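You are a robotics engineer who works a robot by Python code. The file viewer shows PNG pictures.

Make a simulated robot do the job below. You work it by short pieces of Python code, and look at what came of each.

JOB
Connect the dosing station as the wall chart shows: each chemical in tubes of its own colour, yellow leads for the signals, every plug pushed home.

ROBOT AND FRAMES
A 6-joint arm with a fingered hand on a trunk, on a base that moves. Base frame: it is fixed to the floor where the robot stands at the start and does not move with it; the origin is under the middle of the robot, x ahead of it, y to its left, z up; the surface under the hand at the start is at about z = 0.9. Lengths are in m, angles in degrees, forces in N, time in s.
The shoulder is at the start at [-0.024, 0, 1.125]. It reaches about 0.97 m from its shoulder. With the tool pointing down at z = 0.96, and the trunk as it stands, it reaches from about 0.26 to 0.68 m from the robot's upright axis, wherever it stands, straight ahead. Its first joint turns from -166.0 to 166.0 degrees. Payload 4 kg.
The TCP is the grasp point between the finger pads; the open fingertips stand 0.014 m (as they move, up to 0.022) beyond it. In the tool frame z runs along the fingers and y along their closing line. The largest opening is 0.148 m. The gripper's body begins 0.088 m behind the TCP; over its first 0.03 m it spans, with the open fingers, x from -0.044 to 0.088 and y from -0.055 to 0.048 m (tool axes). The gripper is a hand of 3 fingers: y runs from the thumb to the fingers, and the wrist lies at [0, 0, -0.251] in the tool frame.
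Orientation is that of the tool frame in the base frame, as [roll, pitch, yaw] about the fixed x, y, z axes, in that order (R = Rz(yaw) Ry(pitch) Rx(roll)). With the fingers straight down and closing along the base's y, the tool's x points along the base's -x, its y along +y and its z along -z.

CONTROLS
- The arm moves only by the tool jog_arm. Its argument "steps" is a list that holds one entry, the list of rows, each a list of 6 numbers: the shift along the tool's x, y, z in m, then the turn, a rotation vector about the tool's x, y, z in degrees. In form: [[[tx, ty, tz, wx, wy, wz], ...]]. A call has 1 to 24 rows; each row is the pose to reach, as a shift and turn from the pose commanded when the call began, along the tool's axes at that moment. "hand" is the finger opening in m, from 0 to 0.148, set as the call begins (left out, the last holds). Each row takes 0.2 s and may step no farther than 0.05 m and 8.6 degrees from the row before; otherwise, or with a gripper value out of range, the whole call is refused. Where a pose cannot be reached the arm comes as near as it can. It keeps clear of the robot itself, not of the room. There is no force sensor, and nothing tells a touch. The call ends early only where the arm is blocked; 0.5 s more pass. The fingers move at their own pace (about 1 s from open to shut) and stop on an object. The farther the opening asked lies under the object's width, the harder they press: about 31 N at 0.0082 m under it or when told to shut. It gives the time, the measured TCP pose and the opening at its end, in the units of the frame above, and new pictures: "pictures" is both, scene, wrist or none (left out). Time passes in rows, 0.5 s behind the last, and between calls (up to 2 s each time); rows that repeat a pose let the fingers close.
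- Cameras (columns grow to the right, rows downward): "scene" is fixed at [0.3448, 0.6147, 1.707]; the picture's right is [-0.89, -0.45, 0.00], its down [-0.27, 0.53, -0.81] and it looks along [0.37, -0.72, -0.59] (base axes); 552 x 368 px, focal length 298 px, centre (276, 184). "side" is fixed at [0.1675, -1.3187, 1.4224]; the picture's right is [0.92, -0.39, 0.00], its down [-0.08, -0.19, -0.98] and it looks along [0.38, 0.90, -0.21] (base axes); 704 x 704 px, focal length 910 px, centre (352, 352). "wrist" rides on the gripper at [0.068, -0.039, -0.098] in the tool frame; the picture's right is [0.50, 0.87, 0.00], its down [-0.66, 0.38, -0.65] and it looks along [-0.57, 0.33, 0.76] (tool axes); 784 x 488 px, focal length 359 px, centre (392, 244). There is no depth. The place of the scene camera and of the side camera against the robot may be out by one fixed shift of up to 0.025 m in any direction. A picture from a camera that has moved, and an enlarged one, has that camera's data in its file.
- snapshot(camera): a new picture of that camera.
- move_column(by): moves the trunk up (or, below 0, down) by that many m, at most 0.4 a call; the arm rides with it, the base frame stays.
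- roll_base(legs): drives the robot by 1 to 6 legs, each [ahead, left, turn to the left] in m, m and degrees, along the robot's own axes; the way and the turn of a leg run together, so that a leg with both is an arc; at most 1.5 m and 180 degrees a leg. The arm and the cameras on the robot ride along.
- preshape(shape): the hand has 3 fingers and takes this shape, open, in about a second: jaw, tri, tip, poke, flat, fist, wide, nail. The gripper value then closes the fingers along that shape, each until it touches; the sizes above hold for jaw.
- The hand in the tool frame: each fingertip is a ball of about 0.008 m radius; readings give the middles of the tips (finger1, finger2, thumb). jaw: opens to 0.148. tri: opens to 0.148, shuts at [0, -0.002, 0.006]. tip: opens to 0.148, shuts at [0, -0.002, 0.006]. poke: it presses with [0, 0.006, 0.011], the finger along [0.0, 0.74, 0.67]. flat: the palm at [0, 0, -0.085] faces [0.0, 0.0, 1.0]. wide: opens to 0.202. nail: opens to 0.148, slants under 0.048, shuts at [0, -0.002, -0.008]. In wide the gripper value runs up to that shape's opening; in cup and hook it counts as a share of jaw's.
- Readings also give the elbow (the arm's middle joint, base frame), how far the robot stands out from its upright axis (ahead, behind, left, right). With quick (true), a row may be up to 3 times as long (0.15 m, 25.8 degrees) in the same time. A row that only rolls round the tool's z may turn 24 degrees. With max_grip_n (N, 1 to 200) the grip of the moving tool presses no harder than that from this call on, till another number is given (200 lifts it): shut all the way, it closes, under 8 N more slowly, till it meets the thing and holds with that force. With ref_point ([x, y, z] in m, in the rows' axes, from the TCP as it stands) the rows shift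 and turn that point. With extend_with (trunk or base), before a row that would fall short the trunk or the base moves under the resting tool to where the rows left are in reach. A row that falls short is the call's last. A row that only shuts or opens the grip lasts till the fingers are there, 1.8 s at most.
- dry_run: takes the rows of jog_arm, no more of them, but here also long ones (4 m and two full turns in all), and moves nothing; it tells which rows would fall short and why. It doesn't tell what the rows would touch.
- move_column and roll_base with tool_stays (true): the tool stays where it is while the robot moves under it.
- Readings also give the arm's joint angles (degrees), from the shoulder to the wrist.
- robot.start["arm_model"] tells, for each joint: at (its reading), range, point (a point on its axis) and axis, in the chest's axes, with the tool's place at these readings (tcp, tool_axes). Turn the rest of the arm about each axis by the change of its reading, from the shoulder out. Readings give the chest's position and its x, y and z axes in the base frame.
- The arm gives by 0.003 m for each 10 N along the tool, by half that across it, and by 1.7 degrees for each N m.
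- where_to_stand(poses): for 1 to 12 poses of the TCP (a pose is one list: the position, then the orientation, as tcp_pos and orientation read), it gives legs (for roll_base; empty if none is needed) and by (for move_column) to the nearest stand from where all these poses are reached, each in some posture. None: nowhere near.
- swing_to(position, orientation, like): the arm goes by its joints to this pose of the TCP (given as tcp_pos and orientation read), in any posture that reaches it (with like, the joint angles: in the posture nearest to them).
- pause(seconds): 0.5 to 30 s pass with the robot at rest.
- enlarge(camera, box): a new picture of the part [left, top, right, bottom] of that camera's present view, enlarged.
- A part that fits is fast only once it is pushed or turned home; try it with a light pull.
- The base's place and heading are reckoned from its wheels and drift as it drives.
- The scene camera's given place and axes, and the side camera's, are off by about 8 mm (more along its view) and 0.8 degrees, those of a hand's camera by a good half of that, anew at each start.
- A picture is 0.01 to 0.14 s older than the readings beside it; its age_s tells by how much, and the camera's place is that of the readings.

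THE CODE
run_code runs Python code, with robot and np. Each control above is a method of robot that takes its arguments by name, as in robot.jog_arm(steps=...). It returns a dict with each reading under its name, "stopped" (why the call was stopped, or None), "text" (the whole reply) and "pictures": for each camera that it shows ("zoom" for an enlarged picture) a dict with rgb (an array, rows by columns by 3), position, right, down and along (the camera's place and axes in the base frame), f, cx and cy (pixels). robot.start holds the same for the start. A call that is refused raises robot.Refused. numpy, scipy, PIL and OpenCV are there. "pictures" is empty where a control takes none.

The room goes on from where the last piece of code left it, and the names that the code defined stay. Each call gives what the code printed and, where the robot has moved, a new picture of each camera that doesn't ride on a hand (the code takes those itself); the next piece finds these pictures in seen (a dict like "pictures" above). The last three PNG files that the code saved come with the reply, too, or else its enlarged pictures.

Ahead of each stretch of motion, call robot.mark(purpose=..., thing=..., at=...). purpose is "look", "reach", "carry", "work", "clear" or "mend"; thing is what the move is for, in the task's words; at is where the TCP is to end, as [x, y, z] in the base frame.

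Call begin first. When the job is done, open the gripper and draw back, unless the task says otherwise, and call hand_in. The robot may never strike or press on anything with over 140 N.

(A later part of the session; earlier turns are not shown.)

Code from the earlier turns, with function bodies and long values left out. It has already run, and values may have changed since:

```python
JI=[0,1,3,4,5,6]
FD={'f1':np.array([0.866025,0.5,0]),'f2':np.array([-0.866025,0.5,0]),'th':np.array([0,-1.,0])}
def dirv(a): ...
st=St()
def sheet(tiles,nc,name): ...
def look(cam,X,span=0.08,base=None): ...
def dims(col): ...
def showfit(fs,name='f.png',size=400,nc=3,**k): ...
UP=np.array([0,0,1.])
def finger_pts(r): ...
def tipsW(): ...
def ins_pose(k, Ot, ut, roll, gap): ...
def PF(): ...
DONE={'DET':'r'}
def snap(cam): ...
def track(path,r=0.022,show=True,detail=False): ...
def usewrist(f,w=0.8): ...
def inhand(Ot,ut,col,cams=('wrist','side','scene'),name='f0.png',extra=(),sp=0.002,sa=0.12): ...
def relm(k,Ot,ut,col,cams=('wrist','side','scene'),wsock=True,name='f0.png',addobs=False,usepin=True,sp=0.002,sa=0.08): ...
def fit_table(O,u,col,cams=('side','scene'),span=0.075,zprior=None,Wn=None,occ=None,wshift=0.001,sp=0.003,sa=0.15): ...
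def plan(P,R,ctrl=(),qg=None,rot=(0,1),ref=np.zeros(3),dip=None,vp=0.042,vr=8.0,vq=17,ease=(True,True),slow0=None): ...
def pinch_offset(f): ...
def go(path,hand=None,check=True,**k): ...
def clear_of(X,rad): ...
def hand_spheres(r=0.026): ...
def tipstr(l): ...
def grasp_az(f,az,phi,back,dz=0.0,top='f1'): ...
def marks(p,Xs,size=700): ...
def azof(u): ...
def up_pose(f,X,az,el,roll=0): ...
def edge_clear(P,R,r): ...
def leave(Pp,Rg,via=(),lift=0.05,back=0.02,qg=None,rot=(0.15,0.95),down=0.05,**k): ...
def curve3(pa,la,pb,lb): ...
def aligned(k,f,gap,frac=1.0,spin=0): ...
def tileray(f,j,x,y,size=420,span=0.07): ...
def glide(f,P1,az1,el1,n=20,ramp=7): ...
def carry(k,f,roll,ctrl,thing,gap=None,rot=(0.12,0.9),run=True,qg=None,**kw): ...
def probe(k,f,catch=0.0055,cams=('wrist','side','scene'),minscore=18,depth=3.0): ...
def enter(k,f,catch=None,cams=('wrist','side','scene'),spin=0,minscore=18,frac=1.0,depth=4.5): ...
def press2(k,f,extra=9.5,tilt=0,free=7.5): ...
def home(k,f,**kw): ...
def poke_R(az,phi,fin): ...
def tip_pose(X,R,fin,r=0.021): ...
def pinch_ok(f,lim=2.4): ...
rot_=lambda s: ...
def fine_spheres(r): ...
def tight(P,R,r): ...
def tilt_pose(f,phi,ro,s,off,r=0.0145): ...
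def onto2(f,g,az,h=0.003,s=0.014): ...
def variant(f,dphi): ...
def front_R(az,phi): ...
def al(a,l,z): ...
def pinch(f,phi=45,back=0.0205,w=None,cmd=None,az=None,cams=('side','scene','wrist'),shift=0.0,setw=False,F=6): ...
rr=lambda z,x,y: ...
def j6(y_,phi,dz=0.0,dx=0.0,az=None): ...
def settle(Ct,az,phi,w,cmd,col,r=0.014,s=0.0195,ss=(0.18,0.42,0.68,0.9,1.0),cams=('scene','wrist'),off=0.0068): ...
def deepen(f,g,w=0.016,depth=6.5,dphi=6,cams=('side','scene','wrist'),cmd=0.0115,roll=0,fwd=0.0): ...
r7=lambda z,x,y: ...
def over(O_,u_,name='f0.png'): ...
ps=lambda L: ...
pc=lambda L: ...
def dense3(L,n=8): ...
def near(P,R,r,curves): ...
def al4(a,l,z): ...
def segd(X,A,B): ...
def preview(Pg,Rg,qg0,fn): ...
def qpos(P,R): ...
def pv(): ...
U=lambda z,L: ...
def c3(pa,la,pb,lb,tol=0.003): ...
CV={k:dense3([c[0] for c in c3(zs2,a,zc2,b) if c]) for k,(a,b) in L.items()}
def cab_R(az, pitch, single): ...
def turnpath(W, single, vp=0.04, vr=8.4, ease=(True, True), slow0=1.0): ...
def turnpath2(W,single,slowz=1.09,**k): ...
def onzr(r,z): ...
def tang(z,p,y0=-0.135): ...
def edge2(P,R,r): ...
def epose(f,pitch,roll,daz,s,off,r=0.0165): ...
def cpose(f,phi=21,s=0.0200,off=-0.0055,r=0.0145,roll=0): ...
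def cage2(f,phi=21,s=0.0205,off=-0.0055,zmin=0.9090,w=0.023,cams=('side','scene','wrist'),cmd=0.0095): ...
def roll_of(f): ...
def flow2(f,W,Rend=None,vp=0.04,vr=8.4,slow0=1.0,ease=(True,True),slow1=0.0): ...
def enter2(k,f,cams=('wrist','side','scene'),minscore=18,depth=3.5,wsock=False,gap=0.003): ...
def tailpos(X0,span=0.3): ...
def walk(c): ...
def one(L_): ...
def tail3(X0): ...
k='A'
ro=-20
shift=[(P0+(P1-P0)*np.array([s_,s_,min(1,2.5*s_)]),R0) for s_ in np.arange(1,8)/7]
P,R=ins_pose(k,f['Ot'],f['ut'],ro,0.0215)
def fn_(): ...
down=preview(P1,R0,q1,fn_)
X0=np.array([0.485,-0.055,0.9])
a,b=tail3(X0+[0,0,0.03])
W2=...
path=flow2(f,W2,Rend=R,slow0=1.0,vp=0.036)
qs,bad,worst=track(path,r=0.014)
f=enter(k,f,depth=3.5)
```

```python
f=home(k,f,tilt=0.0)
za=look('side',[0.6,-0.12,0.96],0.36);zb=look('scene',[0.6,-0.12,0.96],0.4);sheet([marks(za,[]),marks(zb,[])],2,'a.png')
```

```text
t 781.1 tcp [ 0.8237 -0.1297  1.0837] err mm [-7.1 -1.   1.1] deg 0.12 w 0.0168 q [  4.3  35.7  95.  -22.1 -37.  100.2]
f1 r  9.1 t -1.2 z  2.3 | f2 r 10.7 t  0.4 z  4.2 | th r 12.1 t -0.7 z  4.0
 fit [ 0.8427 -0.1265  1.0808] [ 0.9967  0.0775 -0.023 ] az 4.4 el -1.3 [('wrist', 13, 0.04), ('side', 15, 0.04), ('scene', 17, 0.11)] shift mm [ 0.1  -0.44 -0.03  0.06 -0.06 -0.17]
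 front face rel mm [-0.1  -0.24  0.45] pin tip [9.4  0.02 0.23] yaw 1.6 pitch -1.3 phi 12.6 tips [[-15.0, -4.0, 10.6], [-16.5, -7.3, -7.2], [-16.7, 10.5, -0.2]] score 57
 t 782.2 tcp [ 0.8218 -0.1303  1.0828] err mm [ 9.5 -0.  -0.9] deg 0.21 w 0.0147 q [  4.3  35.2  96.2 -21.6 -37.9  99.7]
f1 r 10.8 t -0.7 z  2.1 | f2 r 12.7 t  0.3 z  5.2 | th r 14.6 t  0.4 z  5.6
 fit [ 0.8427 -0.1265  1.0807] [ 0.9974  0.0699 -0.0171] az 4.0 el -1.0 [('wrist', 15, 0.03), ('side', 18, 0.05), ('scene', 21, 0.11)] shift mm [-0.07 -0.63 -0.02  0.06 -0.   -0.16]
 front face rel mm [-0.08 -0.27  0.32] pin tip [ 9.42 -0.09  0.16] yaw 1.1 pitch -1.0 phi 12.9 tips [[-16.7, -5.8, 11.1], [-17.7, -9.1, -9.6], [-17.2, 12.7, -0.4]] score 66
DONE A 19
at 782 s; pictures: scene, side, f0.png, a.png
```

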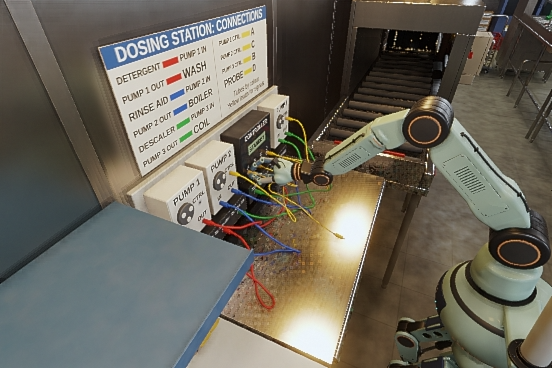

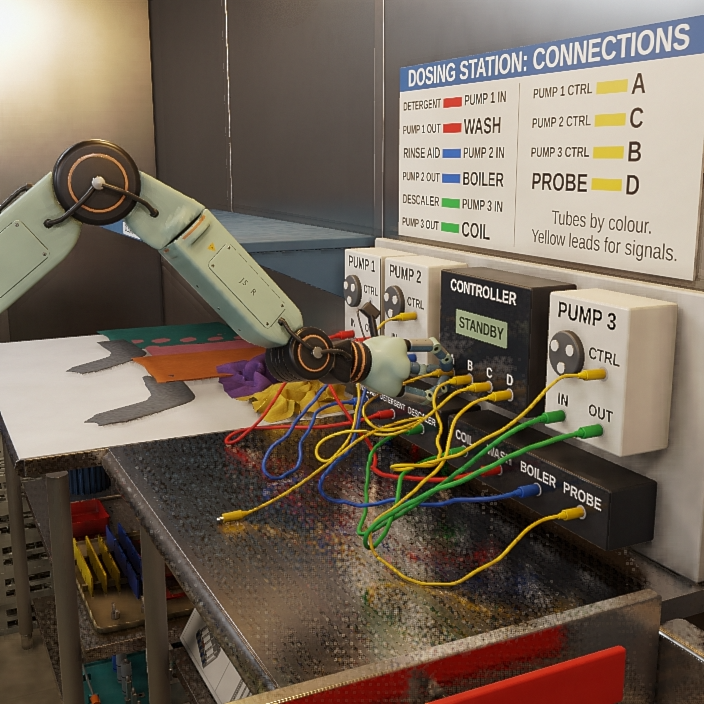

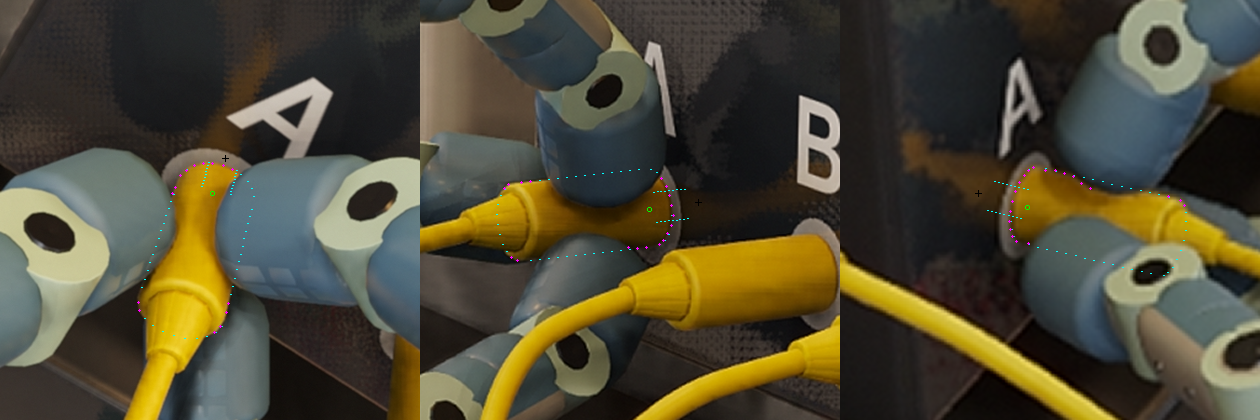

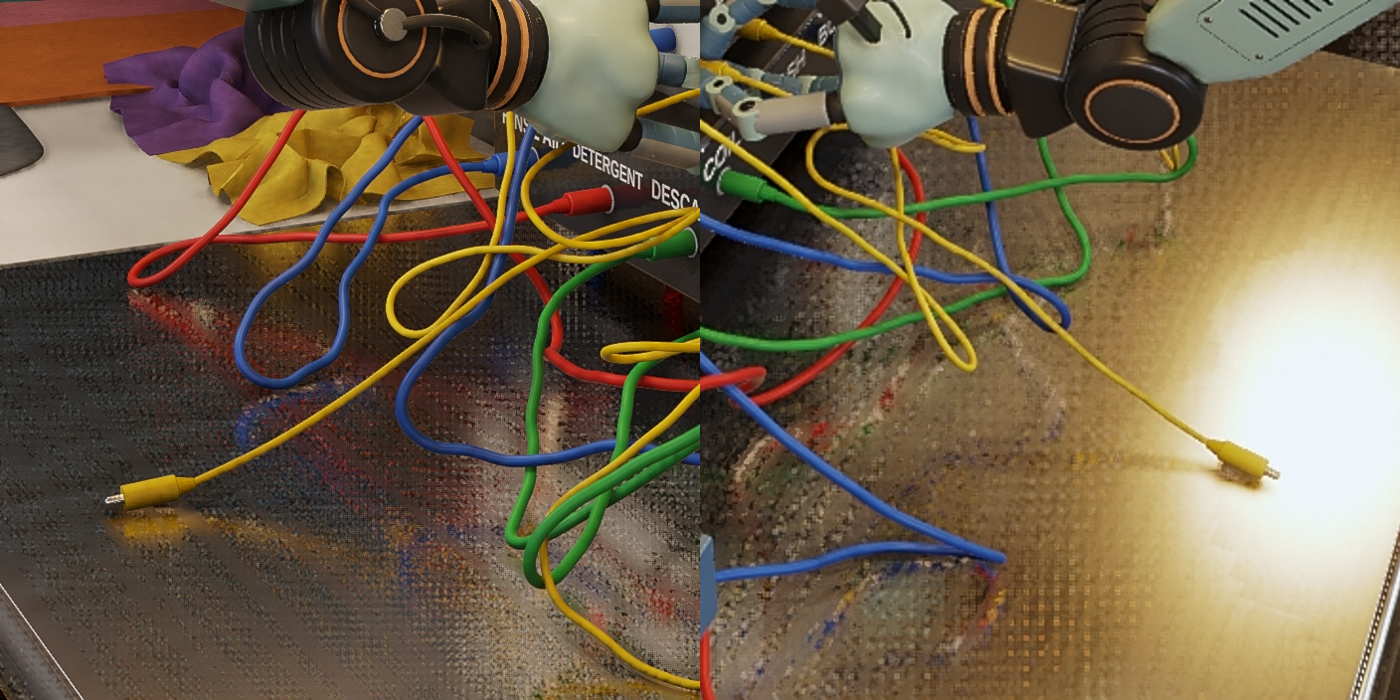

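```python
import inspect
from PIL import Image
for c in ('scene','side','wrist'):
    r=robot.snapshot(camera=c);p=r['pictures'][c];Image.fromarray(p['rgb']).save(c+'_now.png')
print(st.P,st.q[JI],tipstr(st.r), DONE)
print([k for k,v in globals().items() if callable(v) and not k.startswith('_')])
```

```text
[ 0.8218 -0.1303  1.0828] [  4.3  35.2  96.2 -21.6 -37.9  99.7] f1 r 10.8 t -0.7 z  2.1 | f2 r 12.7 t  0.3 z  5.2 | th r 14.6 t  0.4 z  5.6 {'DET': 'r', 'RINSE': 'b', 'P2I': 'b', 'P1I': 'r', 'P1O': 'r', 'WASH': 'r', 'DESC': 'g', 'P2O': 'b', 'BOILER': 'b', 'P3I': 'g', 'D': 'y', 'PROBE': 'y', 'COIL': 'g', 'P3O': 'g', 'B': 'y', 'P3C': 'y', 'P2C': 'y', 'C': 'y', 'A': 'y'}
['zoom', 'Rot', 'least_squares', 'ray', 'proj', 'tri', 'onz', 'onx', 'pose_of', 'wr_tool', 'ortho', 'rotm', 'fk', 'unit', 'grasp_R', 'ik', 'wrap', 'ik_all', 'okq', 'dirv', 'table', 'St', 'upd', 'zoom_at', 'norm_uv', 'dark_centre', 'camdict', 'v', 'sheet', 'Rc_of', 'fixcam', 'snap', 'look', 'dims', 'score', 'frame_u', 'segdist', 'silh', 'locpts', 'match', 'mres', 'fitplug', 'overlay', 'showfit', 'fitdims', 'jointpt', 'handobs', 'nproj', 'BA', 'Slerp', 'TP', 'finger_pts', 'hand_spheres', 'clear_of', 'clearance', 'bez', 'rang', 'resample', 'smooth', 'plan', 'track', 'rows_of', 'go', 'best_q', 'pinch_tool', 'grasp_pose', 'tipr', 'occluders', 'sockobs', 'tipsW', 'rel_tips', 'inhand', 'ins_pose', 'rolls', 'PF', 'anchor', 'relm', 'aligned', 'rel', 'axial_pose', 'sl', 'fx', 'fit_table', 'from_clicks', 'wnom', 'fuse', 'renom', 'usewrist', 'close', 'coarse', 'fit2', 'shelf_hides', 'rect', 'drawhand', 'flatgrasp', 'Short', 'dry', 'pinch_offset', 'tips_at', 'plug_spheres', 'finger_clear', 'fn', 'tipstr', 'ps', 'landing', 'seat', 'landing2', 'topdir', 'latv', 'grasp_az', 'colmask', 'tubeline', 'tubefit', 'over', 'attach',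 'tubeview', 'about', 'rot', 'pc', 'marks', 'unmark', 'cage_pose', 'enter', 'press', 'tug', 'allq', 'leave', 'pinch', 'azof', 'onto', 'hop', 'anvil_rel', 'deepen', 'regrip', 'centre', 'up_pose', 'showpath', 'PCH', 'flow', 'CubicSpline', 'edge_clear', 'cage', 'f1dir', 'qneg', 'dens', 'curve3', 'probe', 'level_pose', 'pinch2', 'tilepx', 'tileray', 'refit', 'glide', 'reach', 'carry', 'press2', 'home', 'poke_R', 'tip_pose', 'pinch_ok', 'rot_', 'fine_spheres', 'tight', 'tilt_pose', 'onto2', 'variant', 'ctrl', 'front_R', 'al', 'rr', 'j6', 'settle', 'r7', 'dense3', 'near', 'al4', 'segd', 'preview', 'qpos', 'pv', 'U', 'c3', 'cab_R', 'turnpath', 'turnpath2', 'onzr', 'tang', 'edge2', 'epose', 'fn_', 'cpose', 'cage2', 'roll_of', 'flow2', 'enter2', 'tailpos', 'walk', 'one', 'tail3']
at 782 s; pictures: scene_now.png, side_now.png, wrist_now.png
```

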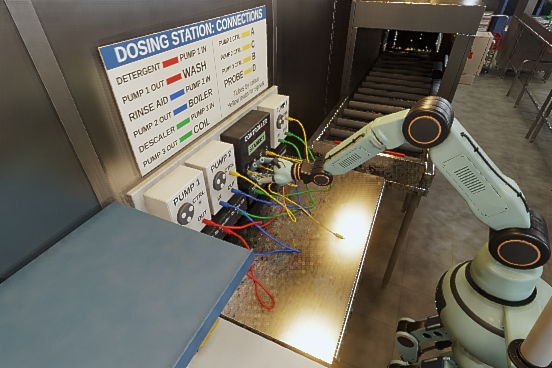

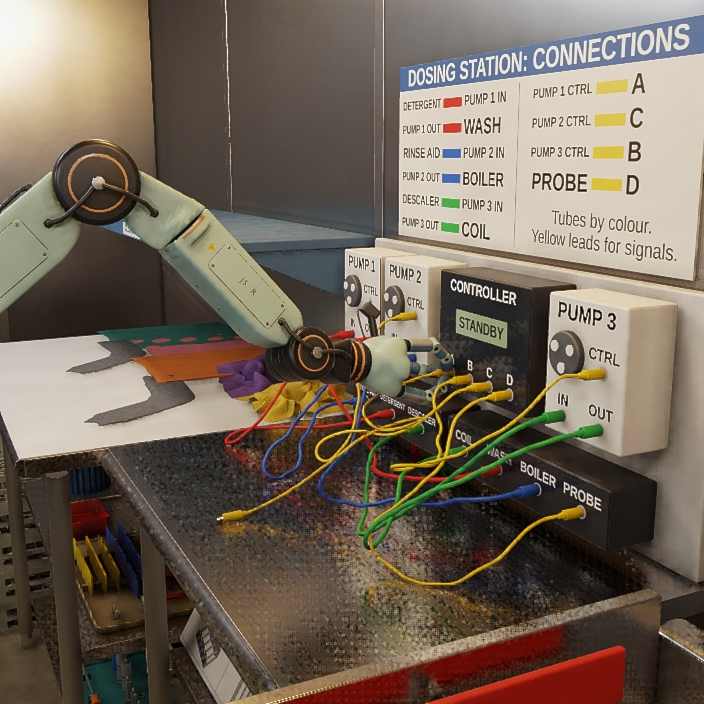

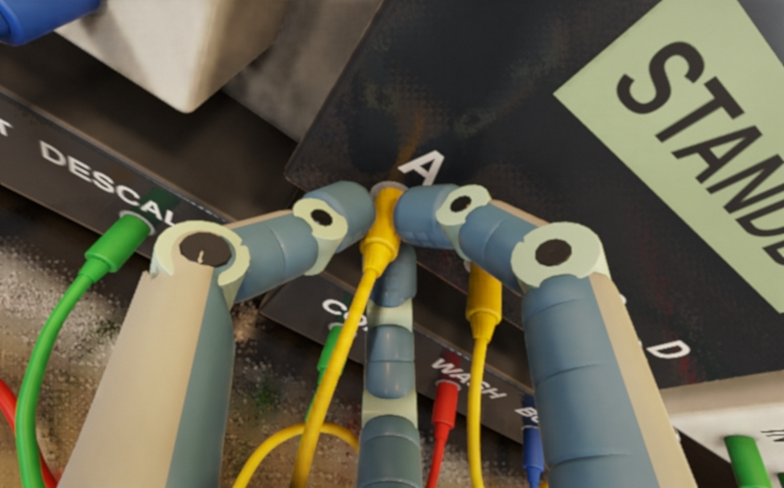

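```python
print(FD, dims('y'))
el=np.radians(-13);u=dirv(178)*np.cos(el)+UP*np.sin(el)
fL=fit_table(np.array([0.47,-0.135,0.908]),u,'y',cams=('side','scene'),sp=0.01,sa=0.3);showfit([fL],'f0.png',420,2);print(fL['O'],fL['u'],azof(fL['u']),np.degrees(np.arcsin(fL['u'][2])))
```

```text
{'f1': array([0.866, 0.5  , 0.   ]), 'f2': array([-0.866,  0.5  ,  0.   ]), 'th': array([ 0., -1.,  0.])} {'Rb': 0.0065, 'Lb': 0.026, 'Rp': 0.0025, 'Lp': 0.0095, 'ch': 0.002}
 fit [ 0.4736 -0.1385  0.9067] [-0.9943  0.0576 -0.0895] az 176.7 el -5.1 [('side', 55, 0.03), ('scene', 56, 0.12)] shift mm [-0.02  0.01 -0.04 -0.04]
  score 84
[ 0.4736 -0.1385  0.9067] [-0.9943  0.0576 -0.0895] 176.6873251571545 -5.132703312914921
at 782 s; pictures: f0.png
```

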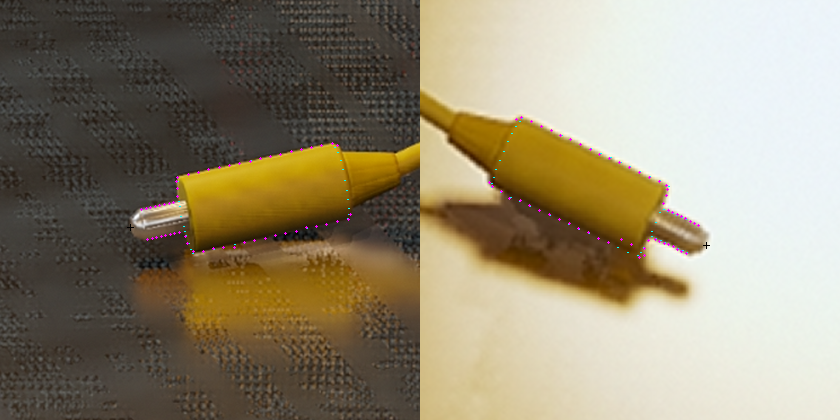

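```python
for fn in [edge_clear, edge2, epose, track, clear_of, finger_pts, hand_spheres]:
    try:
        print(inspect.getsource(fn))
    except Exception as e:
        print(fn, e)
for k,v in CV.items(): print(k,np.round(v[::max(1,len(v)//12)],3).tolist())
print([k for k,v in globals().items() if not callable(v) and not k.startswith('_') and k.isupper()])
za=look('side',np.array([0.66,-0.14,0.98]),0.42);zb=look('scene',np.array([0.66,-0.14,0.98]),0.45)
Image.fromarray(za['rgb']).resize((1000,1000),Image.LANCZOS).save('f1.png');Image.fromarray(zb['rgb']).resize((1104,736),Image.LANCZOS).save('f2.png')
```

```text
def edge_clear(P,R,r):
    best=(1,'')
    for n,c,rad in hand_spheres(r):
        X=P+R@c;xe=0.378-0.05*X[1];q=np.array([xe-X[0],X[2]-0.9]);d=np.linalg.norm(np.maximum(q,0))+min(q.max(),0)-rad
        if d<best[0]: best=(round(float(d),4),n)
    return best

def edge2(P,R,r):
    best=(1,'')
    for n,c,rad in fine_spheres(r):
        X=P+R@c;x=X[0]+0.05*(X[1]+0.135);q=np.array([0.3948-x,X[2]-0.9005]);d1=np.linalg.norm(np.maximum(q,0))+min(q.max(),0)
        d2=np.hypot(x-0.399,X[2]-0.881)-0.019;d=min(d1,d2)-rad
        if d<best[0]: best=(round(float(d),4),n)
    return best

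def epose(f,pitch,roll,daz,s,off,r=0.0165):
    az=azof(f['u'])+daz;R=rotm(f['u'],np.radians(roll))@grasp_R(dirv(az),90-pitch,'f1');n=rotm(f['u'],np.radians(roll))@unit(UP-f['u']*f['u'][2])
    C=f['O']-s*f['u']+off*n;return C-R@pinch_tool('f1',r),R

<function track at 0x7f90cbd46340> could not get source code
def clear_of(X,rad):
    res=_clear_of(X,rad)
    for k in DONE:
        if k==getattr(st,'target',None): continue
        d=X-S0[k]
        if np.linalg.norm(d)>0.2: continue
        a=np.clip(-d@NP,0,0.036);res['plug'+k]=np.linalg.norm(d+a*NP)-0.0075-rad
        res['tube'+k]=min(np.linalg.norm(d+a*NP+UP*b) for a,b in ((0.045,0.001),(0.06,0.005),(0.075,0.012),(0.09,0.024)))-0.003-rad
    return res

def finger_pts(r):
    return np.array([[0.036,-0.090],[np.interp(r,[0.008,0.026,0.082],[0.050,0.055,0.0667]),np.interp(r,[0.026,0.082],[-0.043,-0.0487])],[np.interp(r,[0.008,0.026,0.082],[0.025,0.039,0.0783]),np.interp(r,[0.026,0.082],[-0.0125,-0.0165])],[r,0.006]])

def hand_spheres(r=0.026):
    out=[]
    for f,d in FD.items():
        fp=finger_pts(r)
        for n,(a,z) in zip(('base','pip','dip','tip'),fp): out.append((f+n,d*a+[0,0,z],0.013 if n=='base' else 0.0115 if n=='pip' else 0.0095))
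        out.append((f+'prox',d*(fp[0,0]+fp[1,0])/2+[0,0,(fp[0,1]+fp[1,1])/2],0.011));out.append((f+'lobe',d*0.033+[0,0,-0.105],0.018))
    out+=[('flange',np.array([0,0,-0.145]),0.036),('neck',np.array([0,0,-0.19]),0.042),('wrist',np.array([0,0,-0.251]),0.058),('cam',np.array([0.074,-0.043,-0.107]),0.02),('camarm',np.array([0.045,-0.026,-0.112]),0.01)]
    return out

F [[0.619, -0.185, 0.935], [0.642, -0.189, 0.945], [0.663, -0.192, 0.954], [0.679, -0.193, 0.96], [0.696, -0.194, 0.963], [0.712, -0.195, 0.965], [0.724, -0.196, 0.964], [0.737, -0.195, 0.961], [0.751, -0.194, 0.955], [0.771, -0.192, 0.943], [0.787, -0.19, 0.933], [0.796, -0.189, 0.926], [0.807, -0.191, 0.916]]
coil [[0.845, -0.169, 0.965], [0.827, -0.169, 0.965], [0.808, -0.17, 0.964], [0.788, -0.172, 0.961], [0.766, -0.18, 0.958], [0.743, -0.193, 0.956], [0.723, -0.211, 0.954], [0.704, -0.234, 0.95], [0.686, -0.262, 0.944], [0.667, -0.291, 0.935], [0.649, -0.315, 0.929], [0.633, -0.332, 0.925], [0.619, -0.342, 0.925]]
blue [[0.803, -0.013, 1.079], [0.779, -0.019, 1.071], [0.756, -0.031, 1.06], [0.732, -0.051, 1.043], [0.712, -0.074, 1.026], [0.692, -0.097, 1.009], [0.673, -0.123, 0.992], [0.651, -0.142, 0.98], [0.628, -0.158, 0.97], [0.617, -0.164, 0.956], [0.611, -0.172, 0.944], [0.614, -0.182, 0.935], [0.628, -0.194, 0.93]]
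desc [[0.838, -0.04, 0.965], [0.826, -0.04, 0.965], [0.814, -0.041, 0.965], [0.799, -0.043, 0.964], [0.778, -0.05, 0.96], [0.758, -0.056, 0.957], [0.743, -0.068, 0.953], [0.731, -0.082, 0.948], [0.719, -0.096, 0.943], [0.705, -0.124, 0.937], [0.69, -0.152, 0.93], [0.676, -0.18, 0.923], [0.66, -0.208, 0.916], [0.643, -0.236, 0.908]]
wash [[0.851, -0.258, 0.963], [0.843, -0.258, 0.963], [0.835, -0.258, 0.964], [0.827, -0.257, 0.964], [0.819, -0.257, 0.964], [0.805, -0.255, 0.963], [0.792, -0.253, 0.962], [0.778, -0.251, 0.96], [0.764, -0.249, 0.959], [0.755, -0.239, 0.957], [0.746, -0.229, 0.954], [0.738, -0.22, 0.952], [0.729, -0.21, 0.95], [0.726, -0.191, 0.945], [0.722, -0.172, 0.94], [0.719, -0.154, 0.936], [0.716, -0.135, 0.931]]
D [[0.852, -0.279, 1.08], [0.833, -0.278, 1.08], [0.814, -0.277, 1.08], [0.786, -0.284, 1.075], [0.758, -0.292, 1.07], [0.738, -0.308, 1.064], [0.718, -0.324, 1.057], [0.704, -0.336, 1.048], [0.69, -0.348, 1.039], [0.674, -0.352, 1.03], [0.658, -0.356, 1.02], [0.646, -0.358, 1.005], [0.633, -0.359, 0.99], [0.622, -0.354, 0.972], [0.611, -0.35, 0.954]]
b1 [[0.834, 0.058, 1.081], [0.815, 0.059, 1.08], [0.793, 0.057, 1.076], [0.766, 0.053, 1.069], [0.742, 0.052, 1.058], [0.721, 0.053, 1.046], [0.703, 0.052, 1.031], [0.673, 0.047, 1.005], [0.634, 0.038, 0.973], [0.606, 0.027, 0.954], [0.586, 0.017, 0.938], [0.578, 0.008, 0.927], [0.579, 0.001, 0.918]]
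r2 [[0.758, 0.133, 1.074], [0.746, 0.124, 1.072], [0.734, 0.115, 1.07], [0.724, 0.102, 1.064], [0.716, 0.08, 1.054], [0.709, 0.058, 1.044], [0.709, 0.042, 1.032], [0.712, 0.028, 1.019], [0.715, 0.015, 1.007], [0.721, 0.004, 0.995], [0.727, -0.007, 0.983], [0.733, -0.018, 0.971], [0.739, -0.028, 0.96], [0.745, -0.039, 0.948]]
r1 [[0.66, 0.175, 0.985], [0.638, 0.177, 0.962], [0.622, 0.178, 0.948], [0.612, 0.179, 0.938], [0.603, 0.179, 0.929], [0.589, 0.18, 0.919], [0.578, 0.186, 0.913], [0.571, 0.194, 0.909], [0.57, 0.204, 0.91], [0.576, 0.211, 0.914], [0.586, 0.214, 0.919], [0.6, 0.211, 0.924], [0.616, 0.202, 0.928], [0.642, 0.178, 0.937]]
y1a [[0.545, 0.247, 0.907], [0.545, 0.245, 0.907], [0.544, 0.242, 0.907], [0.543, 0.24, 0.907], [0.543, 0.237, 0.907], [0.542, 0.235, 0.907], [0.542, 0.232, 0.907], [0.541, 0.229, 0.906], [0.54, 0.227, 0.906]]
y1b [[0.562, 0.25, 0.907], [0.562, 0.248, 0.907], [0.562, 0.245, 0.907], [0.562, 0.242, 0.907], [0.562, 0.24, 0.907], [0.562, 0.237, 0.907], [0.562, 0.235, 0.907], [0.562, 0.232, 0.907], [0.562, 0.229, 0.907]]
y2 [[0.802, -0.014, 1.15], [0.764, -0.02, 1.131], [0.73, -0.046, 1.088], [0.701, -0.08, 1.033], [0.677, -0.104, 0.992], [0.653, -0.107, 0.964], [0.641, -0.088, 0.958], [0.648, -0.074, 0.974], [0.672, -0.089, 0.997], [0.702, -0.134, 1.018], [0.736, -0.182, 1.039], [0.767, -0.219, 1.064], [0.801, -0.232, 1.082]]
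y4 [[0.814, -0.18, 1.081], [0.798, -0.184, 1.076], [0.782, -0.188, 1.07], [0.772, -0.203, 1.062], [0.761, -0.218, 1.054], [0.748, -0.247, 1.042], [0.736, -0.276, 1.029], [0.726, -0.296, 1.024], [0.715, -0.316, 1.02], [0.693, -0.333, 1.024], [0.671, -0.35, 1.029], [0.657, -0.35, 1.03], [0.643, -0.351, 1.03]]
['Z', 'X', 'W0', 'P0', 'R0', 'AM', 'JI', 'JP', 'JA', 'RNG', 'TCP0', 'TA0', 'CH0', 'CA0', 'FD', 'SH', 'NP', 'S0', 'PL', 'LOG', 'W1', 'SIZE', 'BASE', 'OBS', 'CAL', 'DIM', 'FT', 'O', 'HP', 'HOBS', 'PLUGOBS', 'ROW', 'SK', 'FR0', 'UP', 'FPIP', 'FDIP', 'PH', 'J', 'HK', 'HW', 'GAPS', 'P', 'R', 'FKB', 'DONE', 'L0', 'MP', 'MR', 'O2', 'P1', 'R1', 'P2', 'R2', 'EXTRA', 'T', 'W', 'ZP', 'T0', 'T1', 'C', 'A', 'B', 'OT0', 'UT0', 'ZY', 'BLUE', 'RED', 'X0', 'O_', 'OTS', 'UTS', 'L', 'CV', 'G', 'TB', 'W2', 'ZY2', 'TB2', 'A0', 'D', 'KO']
at 782 s; pictures: f1.png, f2.png
```

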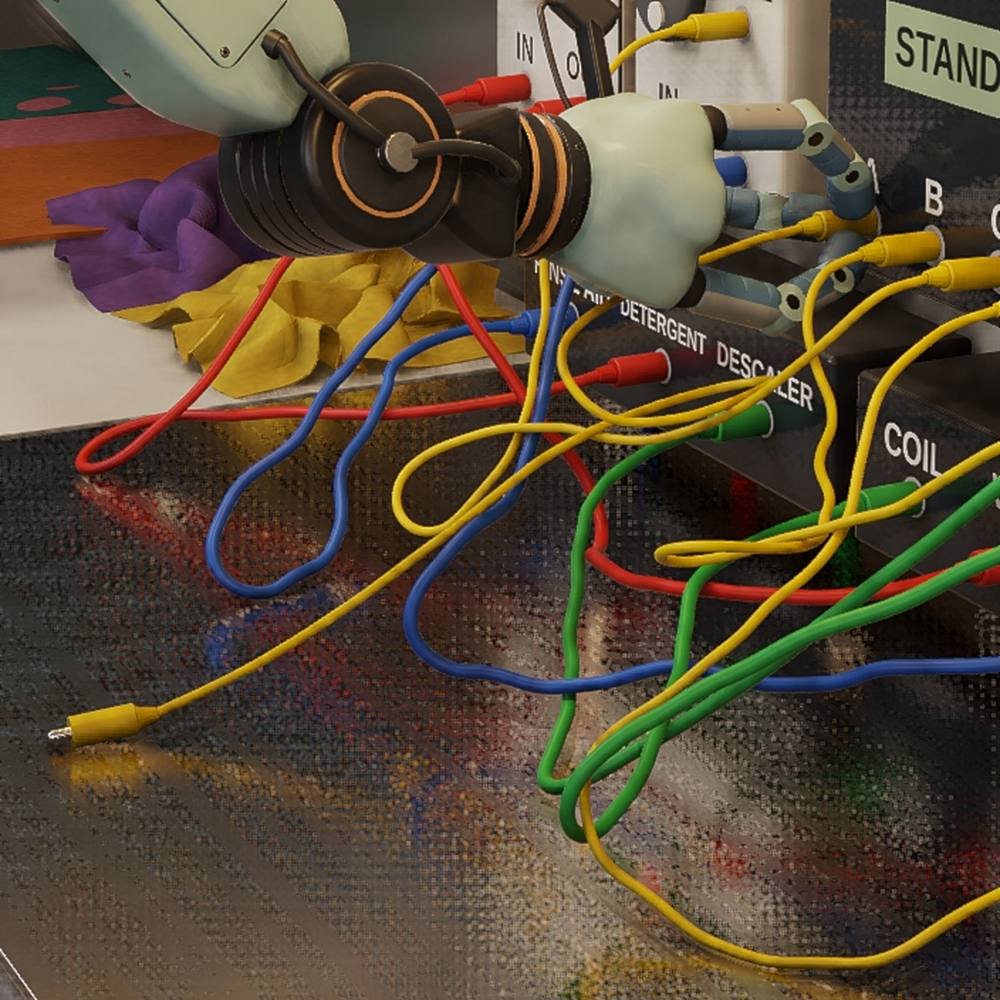

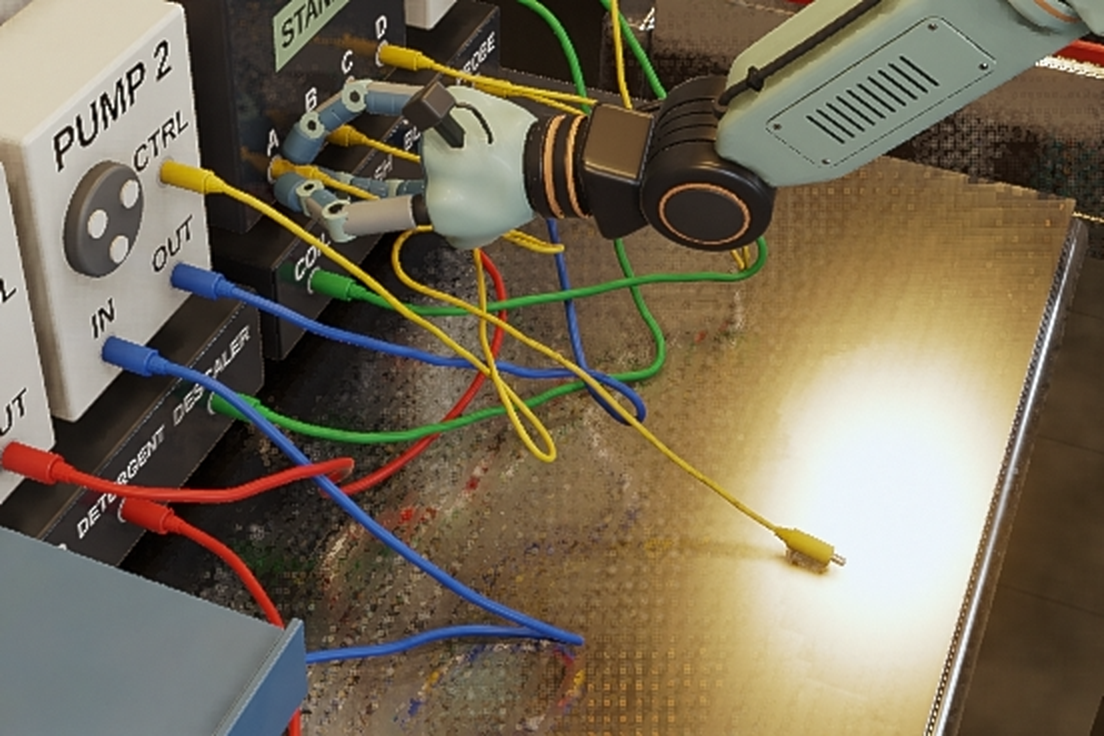

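```python
st.target='A'
Pg,Rg=grasp_az(fL,azof(fL['u']),50,0.0205);Pp=Pg+0.028*UP
qg=qpos(Pp,Rg);print(Pg,qg[JI],st.q[JI])
path,bad,worst=leave(Pp,Rg,via=[np.array([0.60,-0.135,1.17])],lift=0.04,back=0.02,qg=qg,rot=(0.12,0.95),vr=8.45)
print(len(path),bad,worst)
for (P_,R_),q_ in zip(path,st.planq): print(np.round(P_,3),np.round(R_[:,2],2),np.round(q_[JI]))
```

```text
[ 0.4914 -0.1395  0.9151] [   1.8353   44.3266   77.6949    1.1674   90.391  -118.983 ] [  4.3  35.2  96.2 -21.6 -37.9  99.7]
 rows 33 q end [   2.   44.   78.    1.   90. -119.] min|J6| 2 bad [] clear {'panel': (0.0042, 'f1tip', 0), 'plugB': (0.006, 'f2dip', 1), 'tubeB': (-0.0063, 'f2pip', 1), 'table': (0.0219, 'f2tip', 32)}
33 [] {'panel': (0.0042, 'f1tip', 0), 'plugB': (0.006, 'f2dip', 1), 'tubeB': (-0.0063, 'f2pip', 1), 'table': (0.0219, 'f2tip', 32)}
[ 0.818 -0.133  1.089] [ 0.96  0.15 -0.22] [  5.  34.  97. -22. -38. 100.]
[ 0.809 -0.139  1.101] [ 0.97  0.14 -0.22] [  5.  32.  99. -22. -38. 100.]
[ 0.805 -0.14   1.105] [ 0.96  0.12 -0.25] [  5.  30. 100. -21. -35.  94.]
[ 0.801 -0.141  1.108] [ 0.95  0.1  -0.28] [  4.  29. 100. -20. -31.  88.]
[ 0.795 -0.143  1.112] [ 0.94  0.08 -0.33] [  4.  27. 100. -19. -27.  81.]
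[ 0.787 -0.144  1.115] [ 0.93  0.06 -0.37] [  3.  25. 101. -18. -22.  72.]
[ 0.779 -0.145  1.118] [ 0.91  0.04 -0.42] [  3.  24. 101. -17. -18.  64.]
[ 0.769 -0.145  1.12 ] [ 0.88  0.02 -0.47] [  3.  22. 101. -16. -13.  56.]
[ 0.759 -0.146  1.122] [ 0.86  0.01 -0.52] [  2.  20. 101. -16.  -8.  49.]
[ 0.747 -0.146  1.123] [ 0.83 -0.01 -0.56] [  2.  19. 101. -16.  -3.  41.]
[ 0.734 -0.146  1.123] [ 0.79 -0.03 -0.61] [  1.  17. 102. -16.   2.  34.]
[ 0.721 -0.146  1.123] [ 0.75 -0.04 -0.66] [  1.  16. 102. -16.   6.  27.]
[ 0.707 -0.145  1.121] [ 0.71 -0.06 -0.7 ] [  0.  15. 102. -16.  11.  19.]
[ 0.692 -0.145  1.119] [ 0.67 -0.07 -0.74] [ -0.  14. 102. -16.  16.  12.]
[ 0.677 -0.145  1.115] [ 0.62 -0.08 -0.78] [ -1.  13. 102. -15.  20.   4.]
[ 0.662 -0.144  1.11 ] [ 0.56 -0.09 -0.82] [ -1.  12. 102. -14.  25.  -4.]
[ 0.647 -0.143  1.105] [ 0.5  -0.1  -0.86] [ -1.  12. 101. -13.  29. -12.]
[ 0.632 -0.143  1.098] [ 0.44 -0.1  -0.89] [ -1.  12. 101. -12.  34. -20.]
[ 0.617 -0.142  1.091] [ 0.37 -0.1  -0.92] [ -2.  12. 101. -11.  38. -28.]
[ 0.602 -0.142  1.082] [ 0.3  -0.1  -0.95] [ -2.  13. 100. -10.  43. -36.]
[ 0.588 -0.141  1.073] [ 0.22 -0.1  -0.97] [ -2.  14.  99.  -9.  47. -43.]
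[ 0.575 -0.141  1.064] [ 0.14 -0.1  -0.98] [ -2.  15.  98.  -8.  51. -51.]
[ 0.562 -0.14   1.053] [ 0.06 -0.09 -0.99] [ -2.  17.  97.  -7.  55. -58.]
[ 0.55  -0.14   1.042] [-0.03 -0.09 -1.  ] [ -1.  19.  96.  -6.  60. -66.]
[ 0.539 -0.14   1.031] [-0.11 -0.08 -0.99] [ -1.  21.  94.  -5.  64. -73.]
[ 0.529 -0.14   1.019] [-0.2  -0.06 -0.98] [ -1.  24.  92.  -4.  68. -80.]
[ 0.52  -0.139  1.008] [-0.29 -0.05 -0.96] [ -0.  27.  90.  -3.  72. -87.]
[ 0.512 -0.139  0.996] [-0.37 -0.03 -0.93] [  0.  30.  88.  -2.  76. -94.]
[ 0.505 -0.139  0.984] [-0.45 -0.01 -0.89] [   1.   33.   86.   -1.   80. -102.]
[ 0.5   -0.139  0.973] [-0.53  0.01 -0.85] [   1.   37.   83.   -0.   84. -109.]
[ 0.496 -0.139  0.964] [-0.59  0.03 -0.81] [   2.   40.   80.    1.   88. -115.]
[ 0.493 -0.139  0.955] [-0.63  0.04 -0.78] [   2.   43.   78.    1.   90. -119.]
[ 0.491 -0.14   0.943] [-0.64  0.04 -0.77] [   2.   44.   78.    1.   90. -119.]
at 782 s; pictures: none, as the robot has not moved
```

```python
cv={k:CV[k] for k in ('y2','blue','y4','b1')}
for i,(P_,R_) in enumerate(path):
    n=near(P_,R_,0.02,cv)
    if n: print(i,n)
robot.mark(purpose='reach',thing='free plug of the yellow lead from controller socket A',at=list(map(float,Pg)))
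go(path,hand=0.024,max_grip_n=15);st.target=None
Wn=snap('wrist');Image.fromarray(Wn['rgb']).save('f1.png')
fL=fit_table(fL['O'],fL['u'],'y',cams=('side','scene','wrist'),Wn=Wn,sp=0.006,sa=0.2);showfit([fL],'f0.png',420,3)
za=look('side',np.array([0.64,-0.14,0.99]),0.42);Image.fromarray(za['rgb']).resize((900,900),Image.LANCZOS).save('f2.png')
```

```text
t 786.1 tcp [ 0.6448 -0.1437  1.1056] err mm [-1.9 -0.4  0.9] deg 0.24 w 0.024 q [ -1.1  11.6 101.8 -12.5  29.2 -12.8]
 t 789.7 tcp [ 0.4931 -0.1385  0.9418] err mm [ 1.7  1.  -1.4] deg 0.14 w 0.024 q [   1.8   44.7   77.2    1.3   90.5 -118.9]
 fit [ 0.4738 -0.1386  0.9066] [-0.9951  0.0611 -0.0775] az 176.5 el -4.4 [('side', 52, 0.04), ('scene', 47, 0.08), ('wrist', 33, 0.04)] shift mm [-0.02  0.   -0.03 -0.01 -0.12  0.03]
  score 107
at 790 s; pictures: scene, side, f1.png, f0.png, f2.png
```

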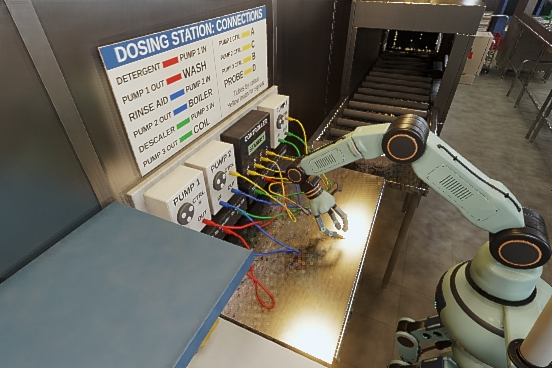

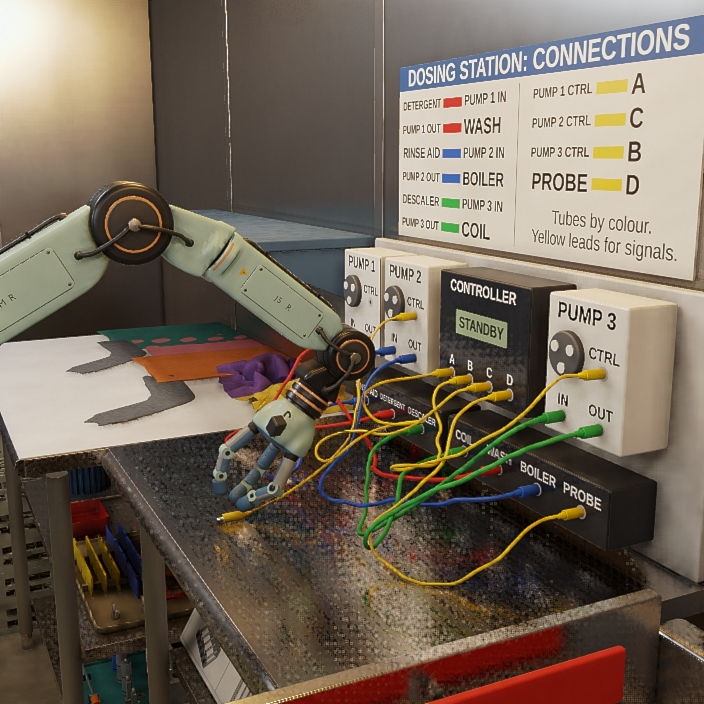

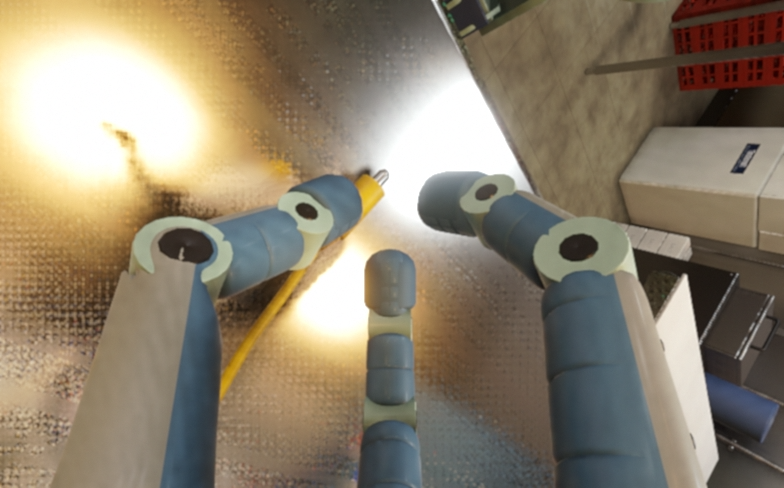

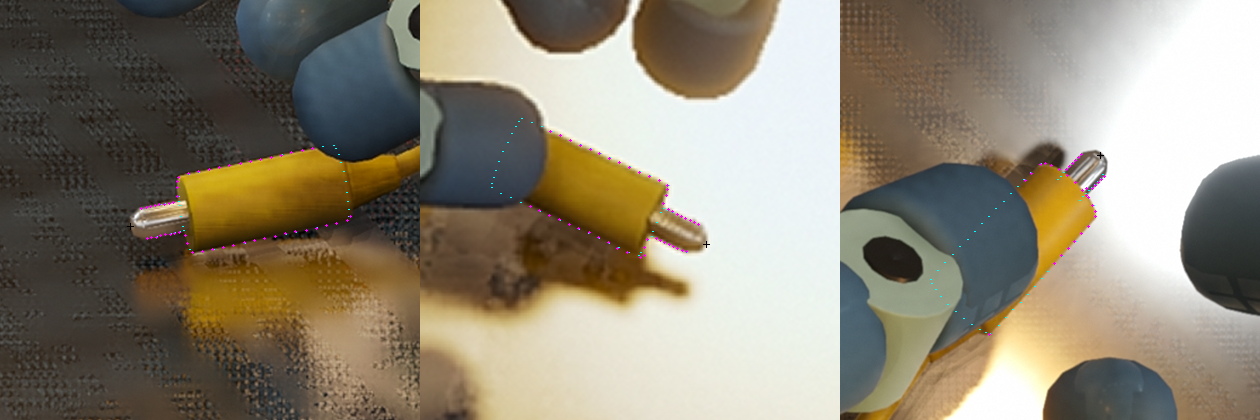

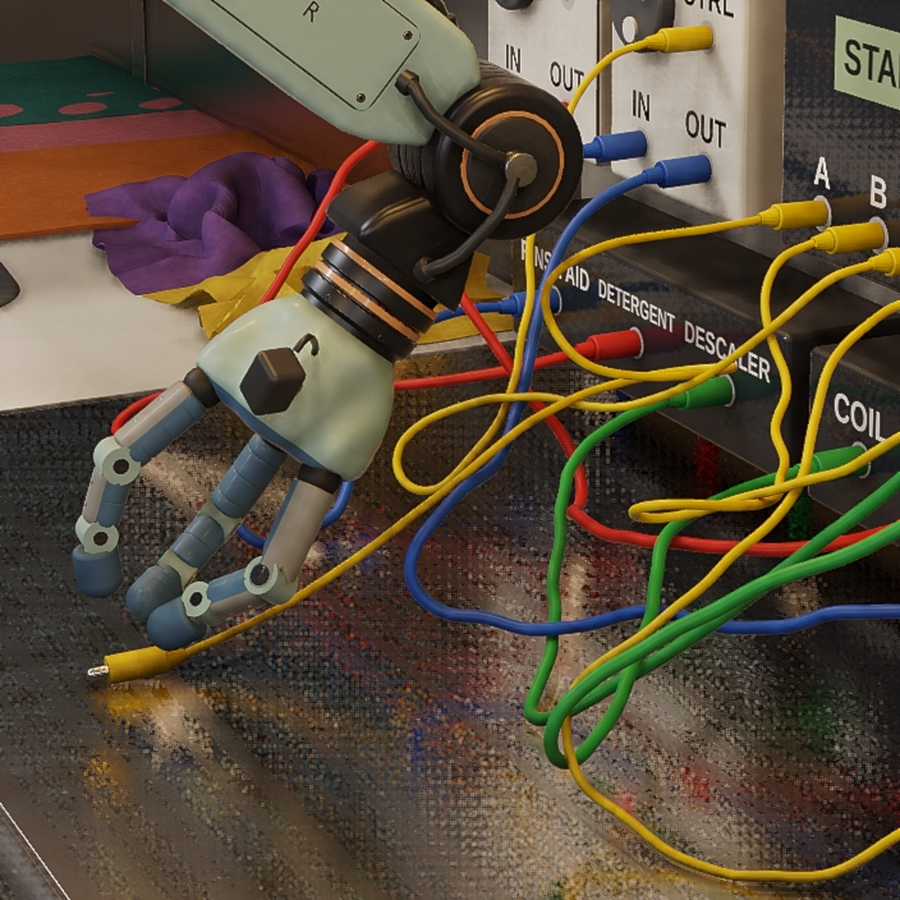

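```python
k1=704/900
la=[(np.array(p)*k1).round(1).tolist() for p in [(190,650),(250,621),(300,596),(400,527),(470,470),(520,432),(580,397),(630,381),(680,375)]]
lb=[(np.array(p)/2).tolist() for p in [(790,535),(780,528),(700,476),(640,420),(590,380),(540,346),(480,312),(430,292),(400,268),(405,237)]]
curve3(za,la,zb,lb)
print('blue')
la=[(np.array(p)*k1).round(1).tolist() for p in [(530,380),(515,420),(497,462),(450,505),(415,548),(411,580),(440,612)]]
lb=[(np.array(p)/2).tolist() for p in [(300,320),(400,354),(480,368),(540,374),(590,375),(625,385),(643,408),(632,422),(600,400),(580,360)]]
curve3(za,la,zb,lb)
print(tipstr(st.r))
```

```text
[148.6, 508.4] [[0.511, -0.143, 0.912]]
[195.6, 485.8] [[0.54, -0.144, 0.922]]
[234.7, 466.2] [[0.564, -0.145, 0.931]]
[312.9, 412.2] [[0.612, -0.149, 0.959]]
[367.6, 367.6] [[0.648, -0.146, 0.981]]
[406.8, 337.9] [[0.675, -0.142, 0.995]]
[453.7, 310.5] [[0.707, -0.139, 1.007]]
[492.8, 298.0] [[0.734, -0.138, 1.011]]
[531.9, 293.3] [[0.757, -0.144, 1.013]]
blue
[414.6, 297.2] [[0.701, -0.094, 1.003]]
[402.8, 328.5] [[0.685, -0.113, 0.991]]
[388.8, 361.4] [[0.667, -0.134, 0.978]]
[352.0, 395.0] [[0.633, -0.158, 0.969], [0.636, -0.15, 0.966]]
[324.6, 428.7] [[0.613, -0.165, 0.954], [0.617, -0.153, 0.949]]
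[321.5, 453.7] [[0.613, -0.162, 0.937]]
[344.2, 478.7] [[0.616, -0.186, 0.93], [0.62, -0.176, 0.925]]
f1 r 19.1 t -0.7 z  6.0 | f2 r 19.0 t -0.1 z  5.7 | th r 18.5 t  0.4 z  6.4
at 790 s; pictures: none, as the robot has not moved
```

```python
usewrist(fL,0.6)
robot.mark(purpose='reach',thing='free plug of the yellow lead from controller socket A',at=list(map(float,Pg)))
g=pinch(fL,phi=50,back=0.0205,F=6)
off,sx=pinch_offset(g)
if g['score']>30 and off<4.5 and -25<sx<-14:
    phi=np.degrees(np.arccos(g['ut'][2]));el=-np.clip(61-phi,10,20)
    _,Rs_=up_pose(g,[0,0,0],177,el,0)
    Of=np.array([0.535,-0.1415,0.9005+0.0065*np.cos(np.radians(el))+0.0006]);Ps_=Of-Rs_@g['Ot']
    path=plan(Ps_,Rs_,ctrl=[st.P+0.016*UP+[0.008,0,0],Ps_+0.012*UP-[0.004,0,0]],vp=0.018,vr=5,ease=(True,True))
    print(len(path),phi,el,Ps_,near(Ps_,Rs_,0.02,cv))
    robot.mark(purpose='carry',thing='free yellow plug, to stand on its front edge for a full grip',at=list(map(float,Ps_)))
    go(path);print(tipstr(st.r),np.round(tipsW()[:,2],4))
    g2=inhand(g['Ot'],g['ut'],'y',name='f1.png');print(pinch_offset(g2),g2['O'],np.degrees(np.arcsin(g2['u'][2])))
    za=look('side',np.array([0.64,-0.14,0.99]),0.36);Image.fromarray(za['rgb']).resize((900,900),Image.LANCZOS).save('f2.png')
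```

```text
t 790.8 tcp [ 0.4925 -0.1417  0.9198] err mm [ 0.8 -1.9  1. ] deg 0.18 w 0.0241 q [   2.    46.5   77.6    1.1   88.1 -119. ]
  open [[-1.8, 2.5, 20.7], [-22.5, -14.6, 1.0], [-22.7, 18.3, 1.4]]
 t 791.9 tcp [ 0.4917 -0.1398  0.9168] err mm [-0.9 -0.   0.6] deg 0.16 w 0.0165 q [   1.8   46.8   77.8    1.2   87.8 -118.8]
f1 r  9.7 t -0.6 z  3.4 | f2 r 14.9 t -2.0 z  4.4 | th r 12.9 t  0.2 z  3.6 [0.9204 0.9097 0.91  ]
 fit [ 0.4728 -0.1386  0.9065] [-0.9954 -0.0157 -0.0943] az -179.1 el -5.4 [('side', 32, 0.03), ('scene', 33, 0.09), ('wrist', 19, 0.06)] shift mm [ 0.11  0.07 -0.08 -0.01  0.45 -0.1 ]
  score 68
[[-10.5, 1.4, 12.9], [-21.7, -12.2, 1.2], [-20.7, 13.0, 1.5]] (np.float64(1.3881964336860462), np.float64(-21.186070790159814))
6 44.763215418003035 -16.236784581996965 [ 0.5515 -0.1433  0.921 ] []
 t 793.5 tcp [ 0.5505 -0.1411  0.9208] err mm [-1.   2.2 -0.3] deg 0.26 w 0.0149 q [   1.7   46.6   71.9    0.8   82.8 -112.6]
f1 r 11.3 t  1.0 z  3.1 | f2 r 14.5 t -0.2 z  5.4 | th r 14.8 t  0.2 z  6.5 [0.9234 0.9119 0.9123]
 fit [ 0.5348 -0.1395  0.9065] [-0.9582  0.1451 -0.2464] az 171.4 el -14.3 [('wrist', 18, 0.08), ('side', 38, 0.07), ('scene', 29, 0.17)] shift mm [-0.02 -0.07  0.08 -0.32 -0.26  0.45]
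 in hand [0.006  0.0035 0.0201] [0.627  0.376  0.6823] phi 47.0 tips [[-8.4, -1.9, 15.3], [-20.2, -12.9, 0.5], [-19.8, 12.7, 0.9]] score 70
(np.float64(0.7057029124059155), np.float64(-19.971020822590063)) [ 0.5348 -0.1395  0.9065] -14.265330378805913
at 794 s; pictures: scene, side, f0.png, f1.png, f2.png
```

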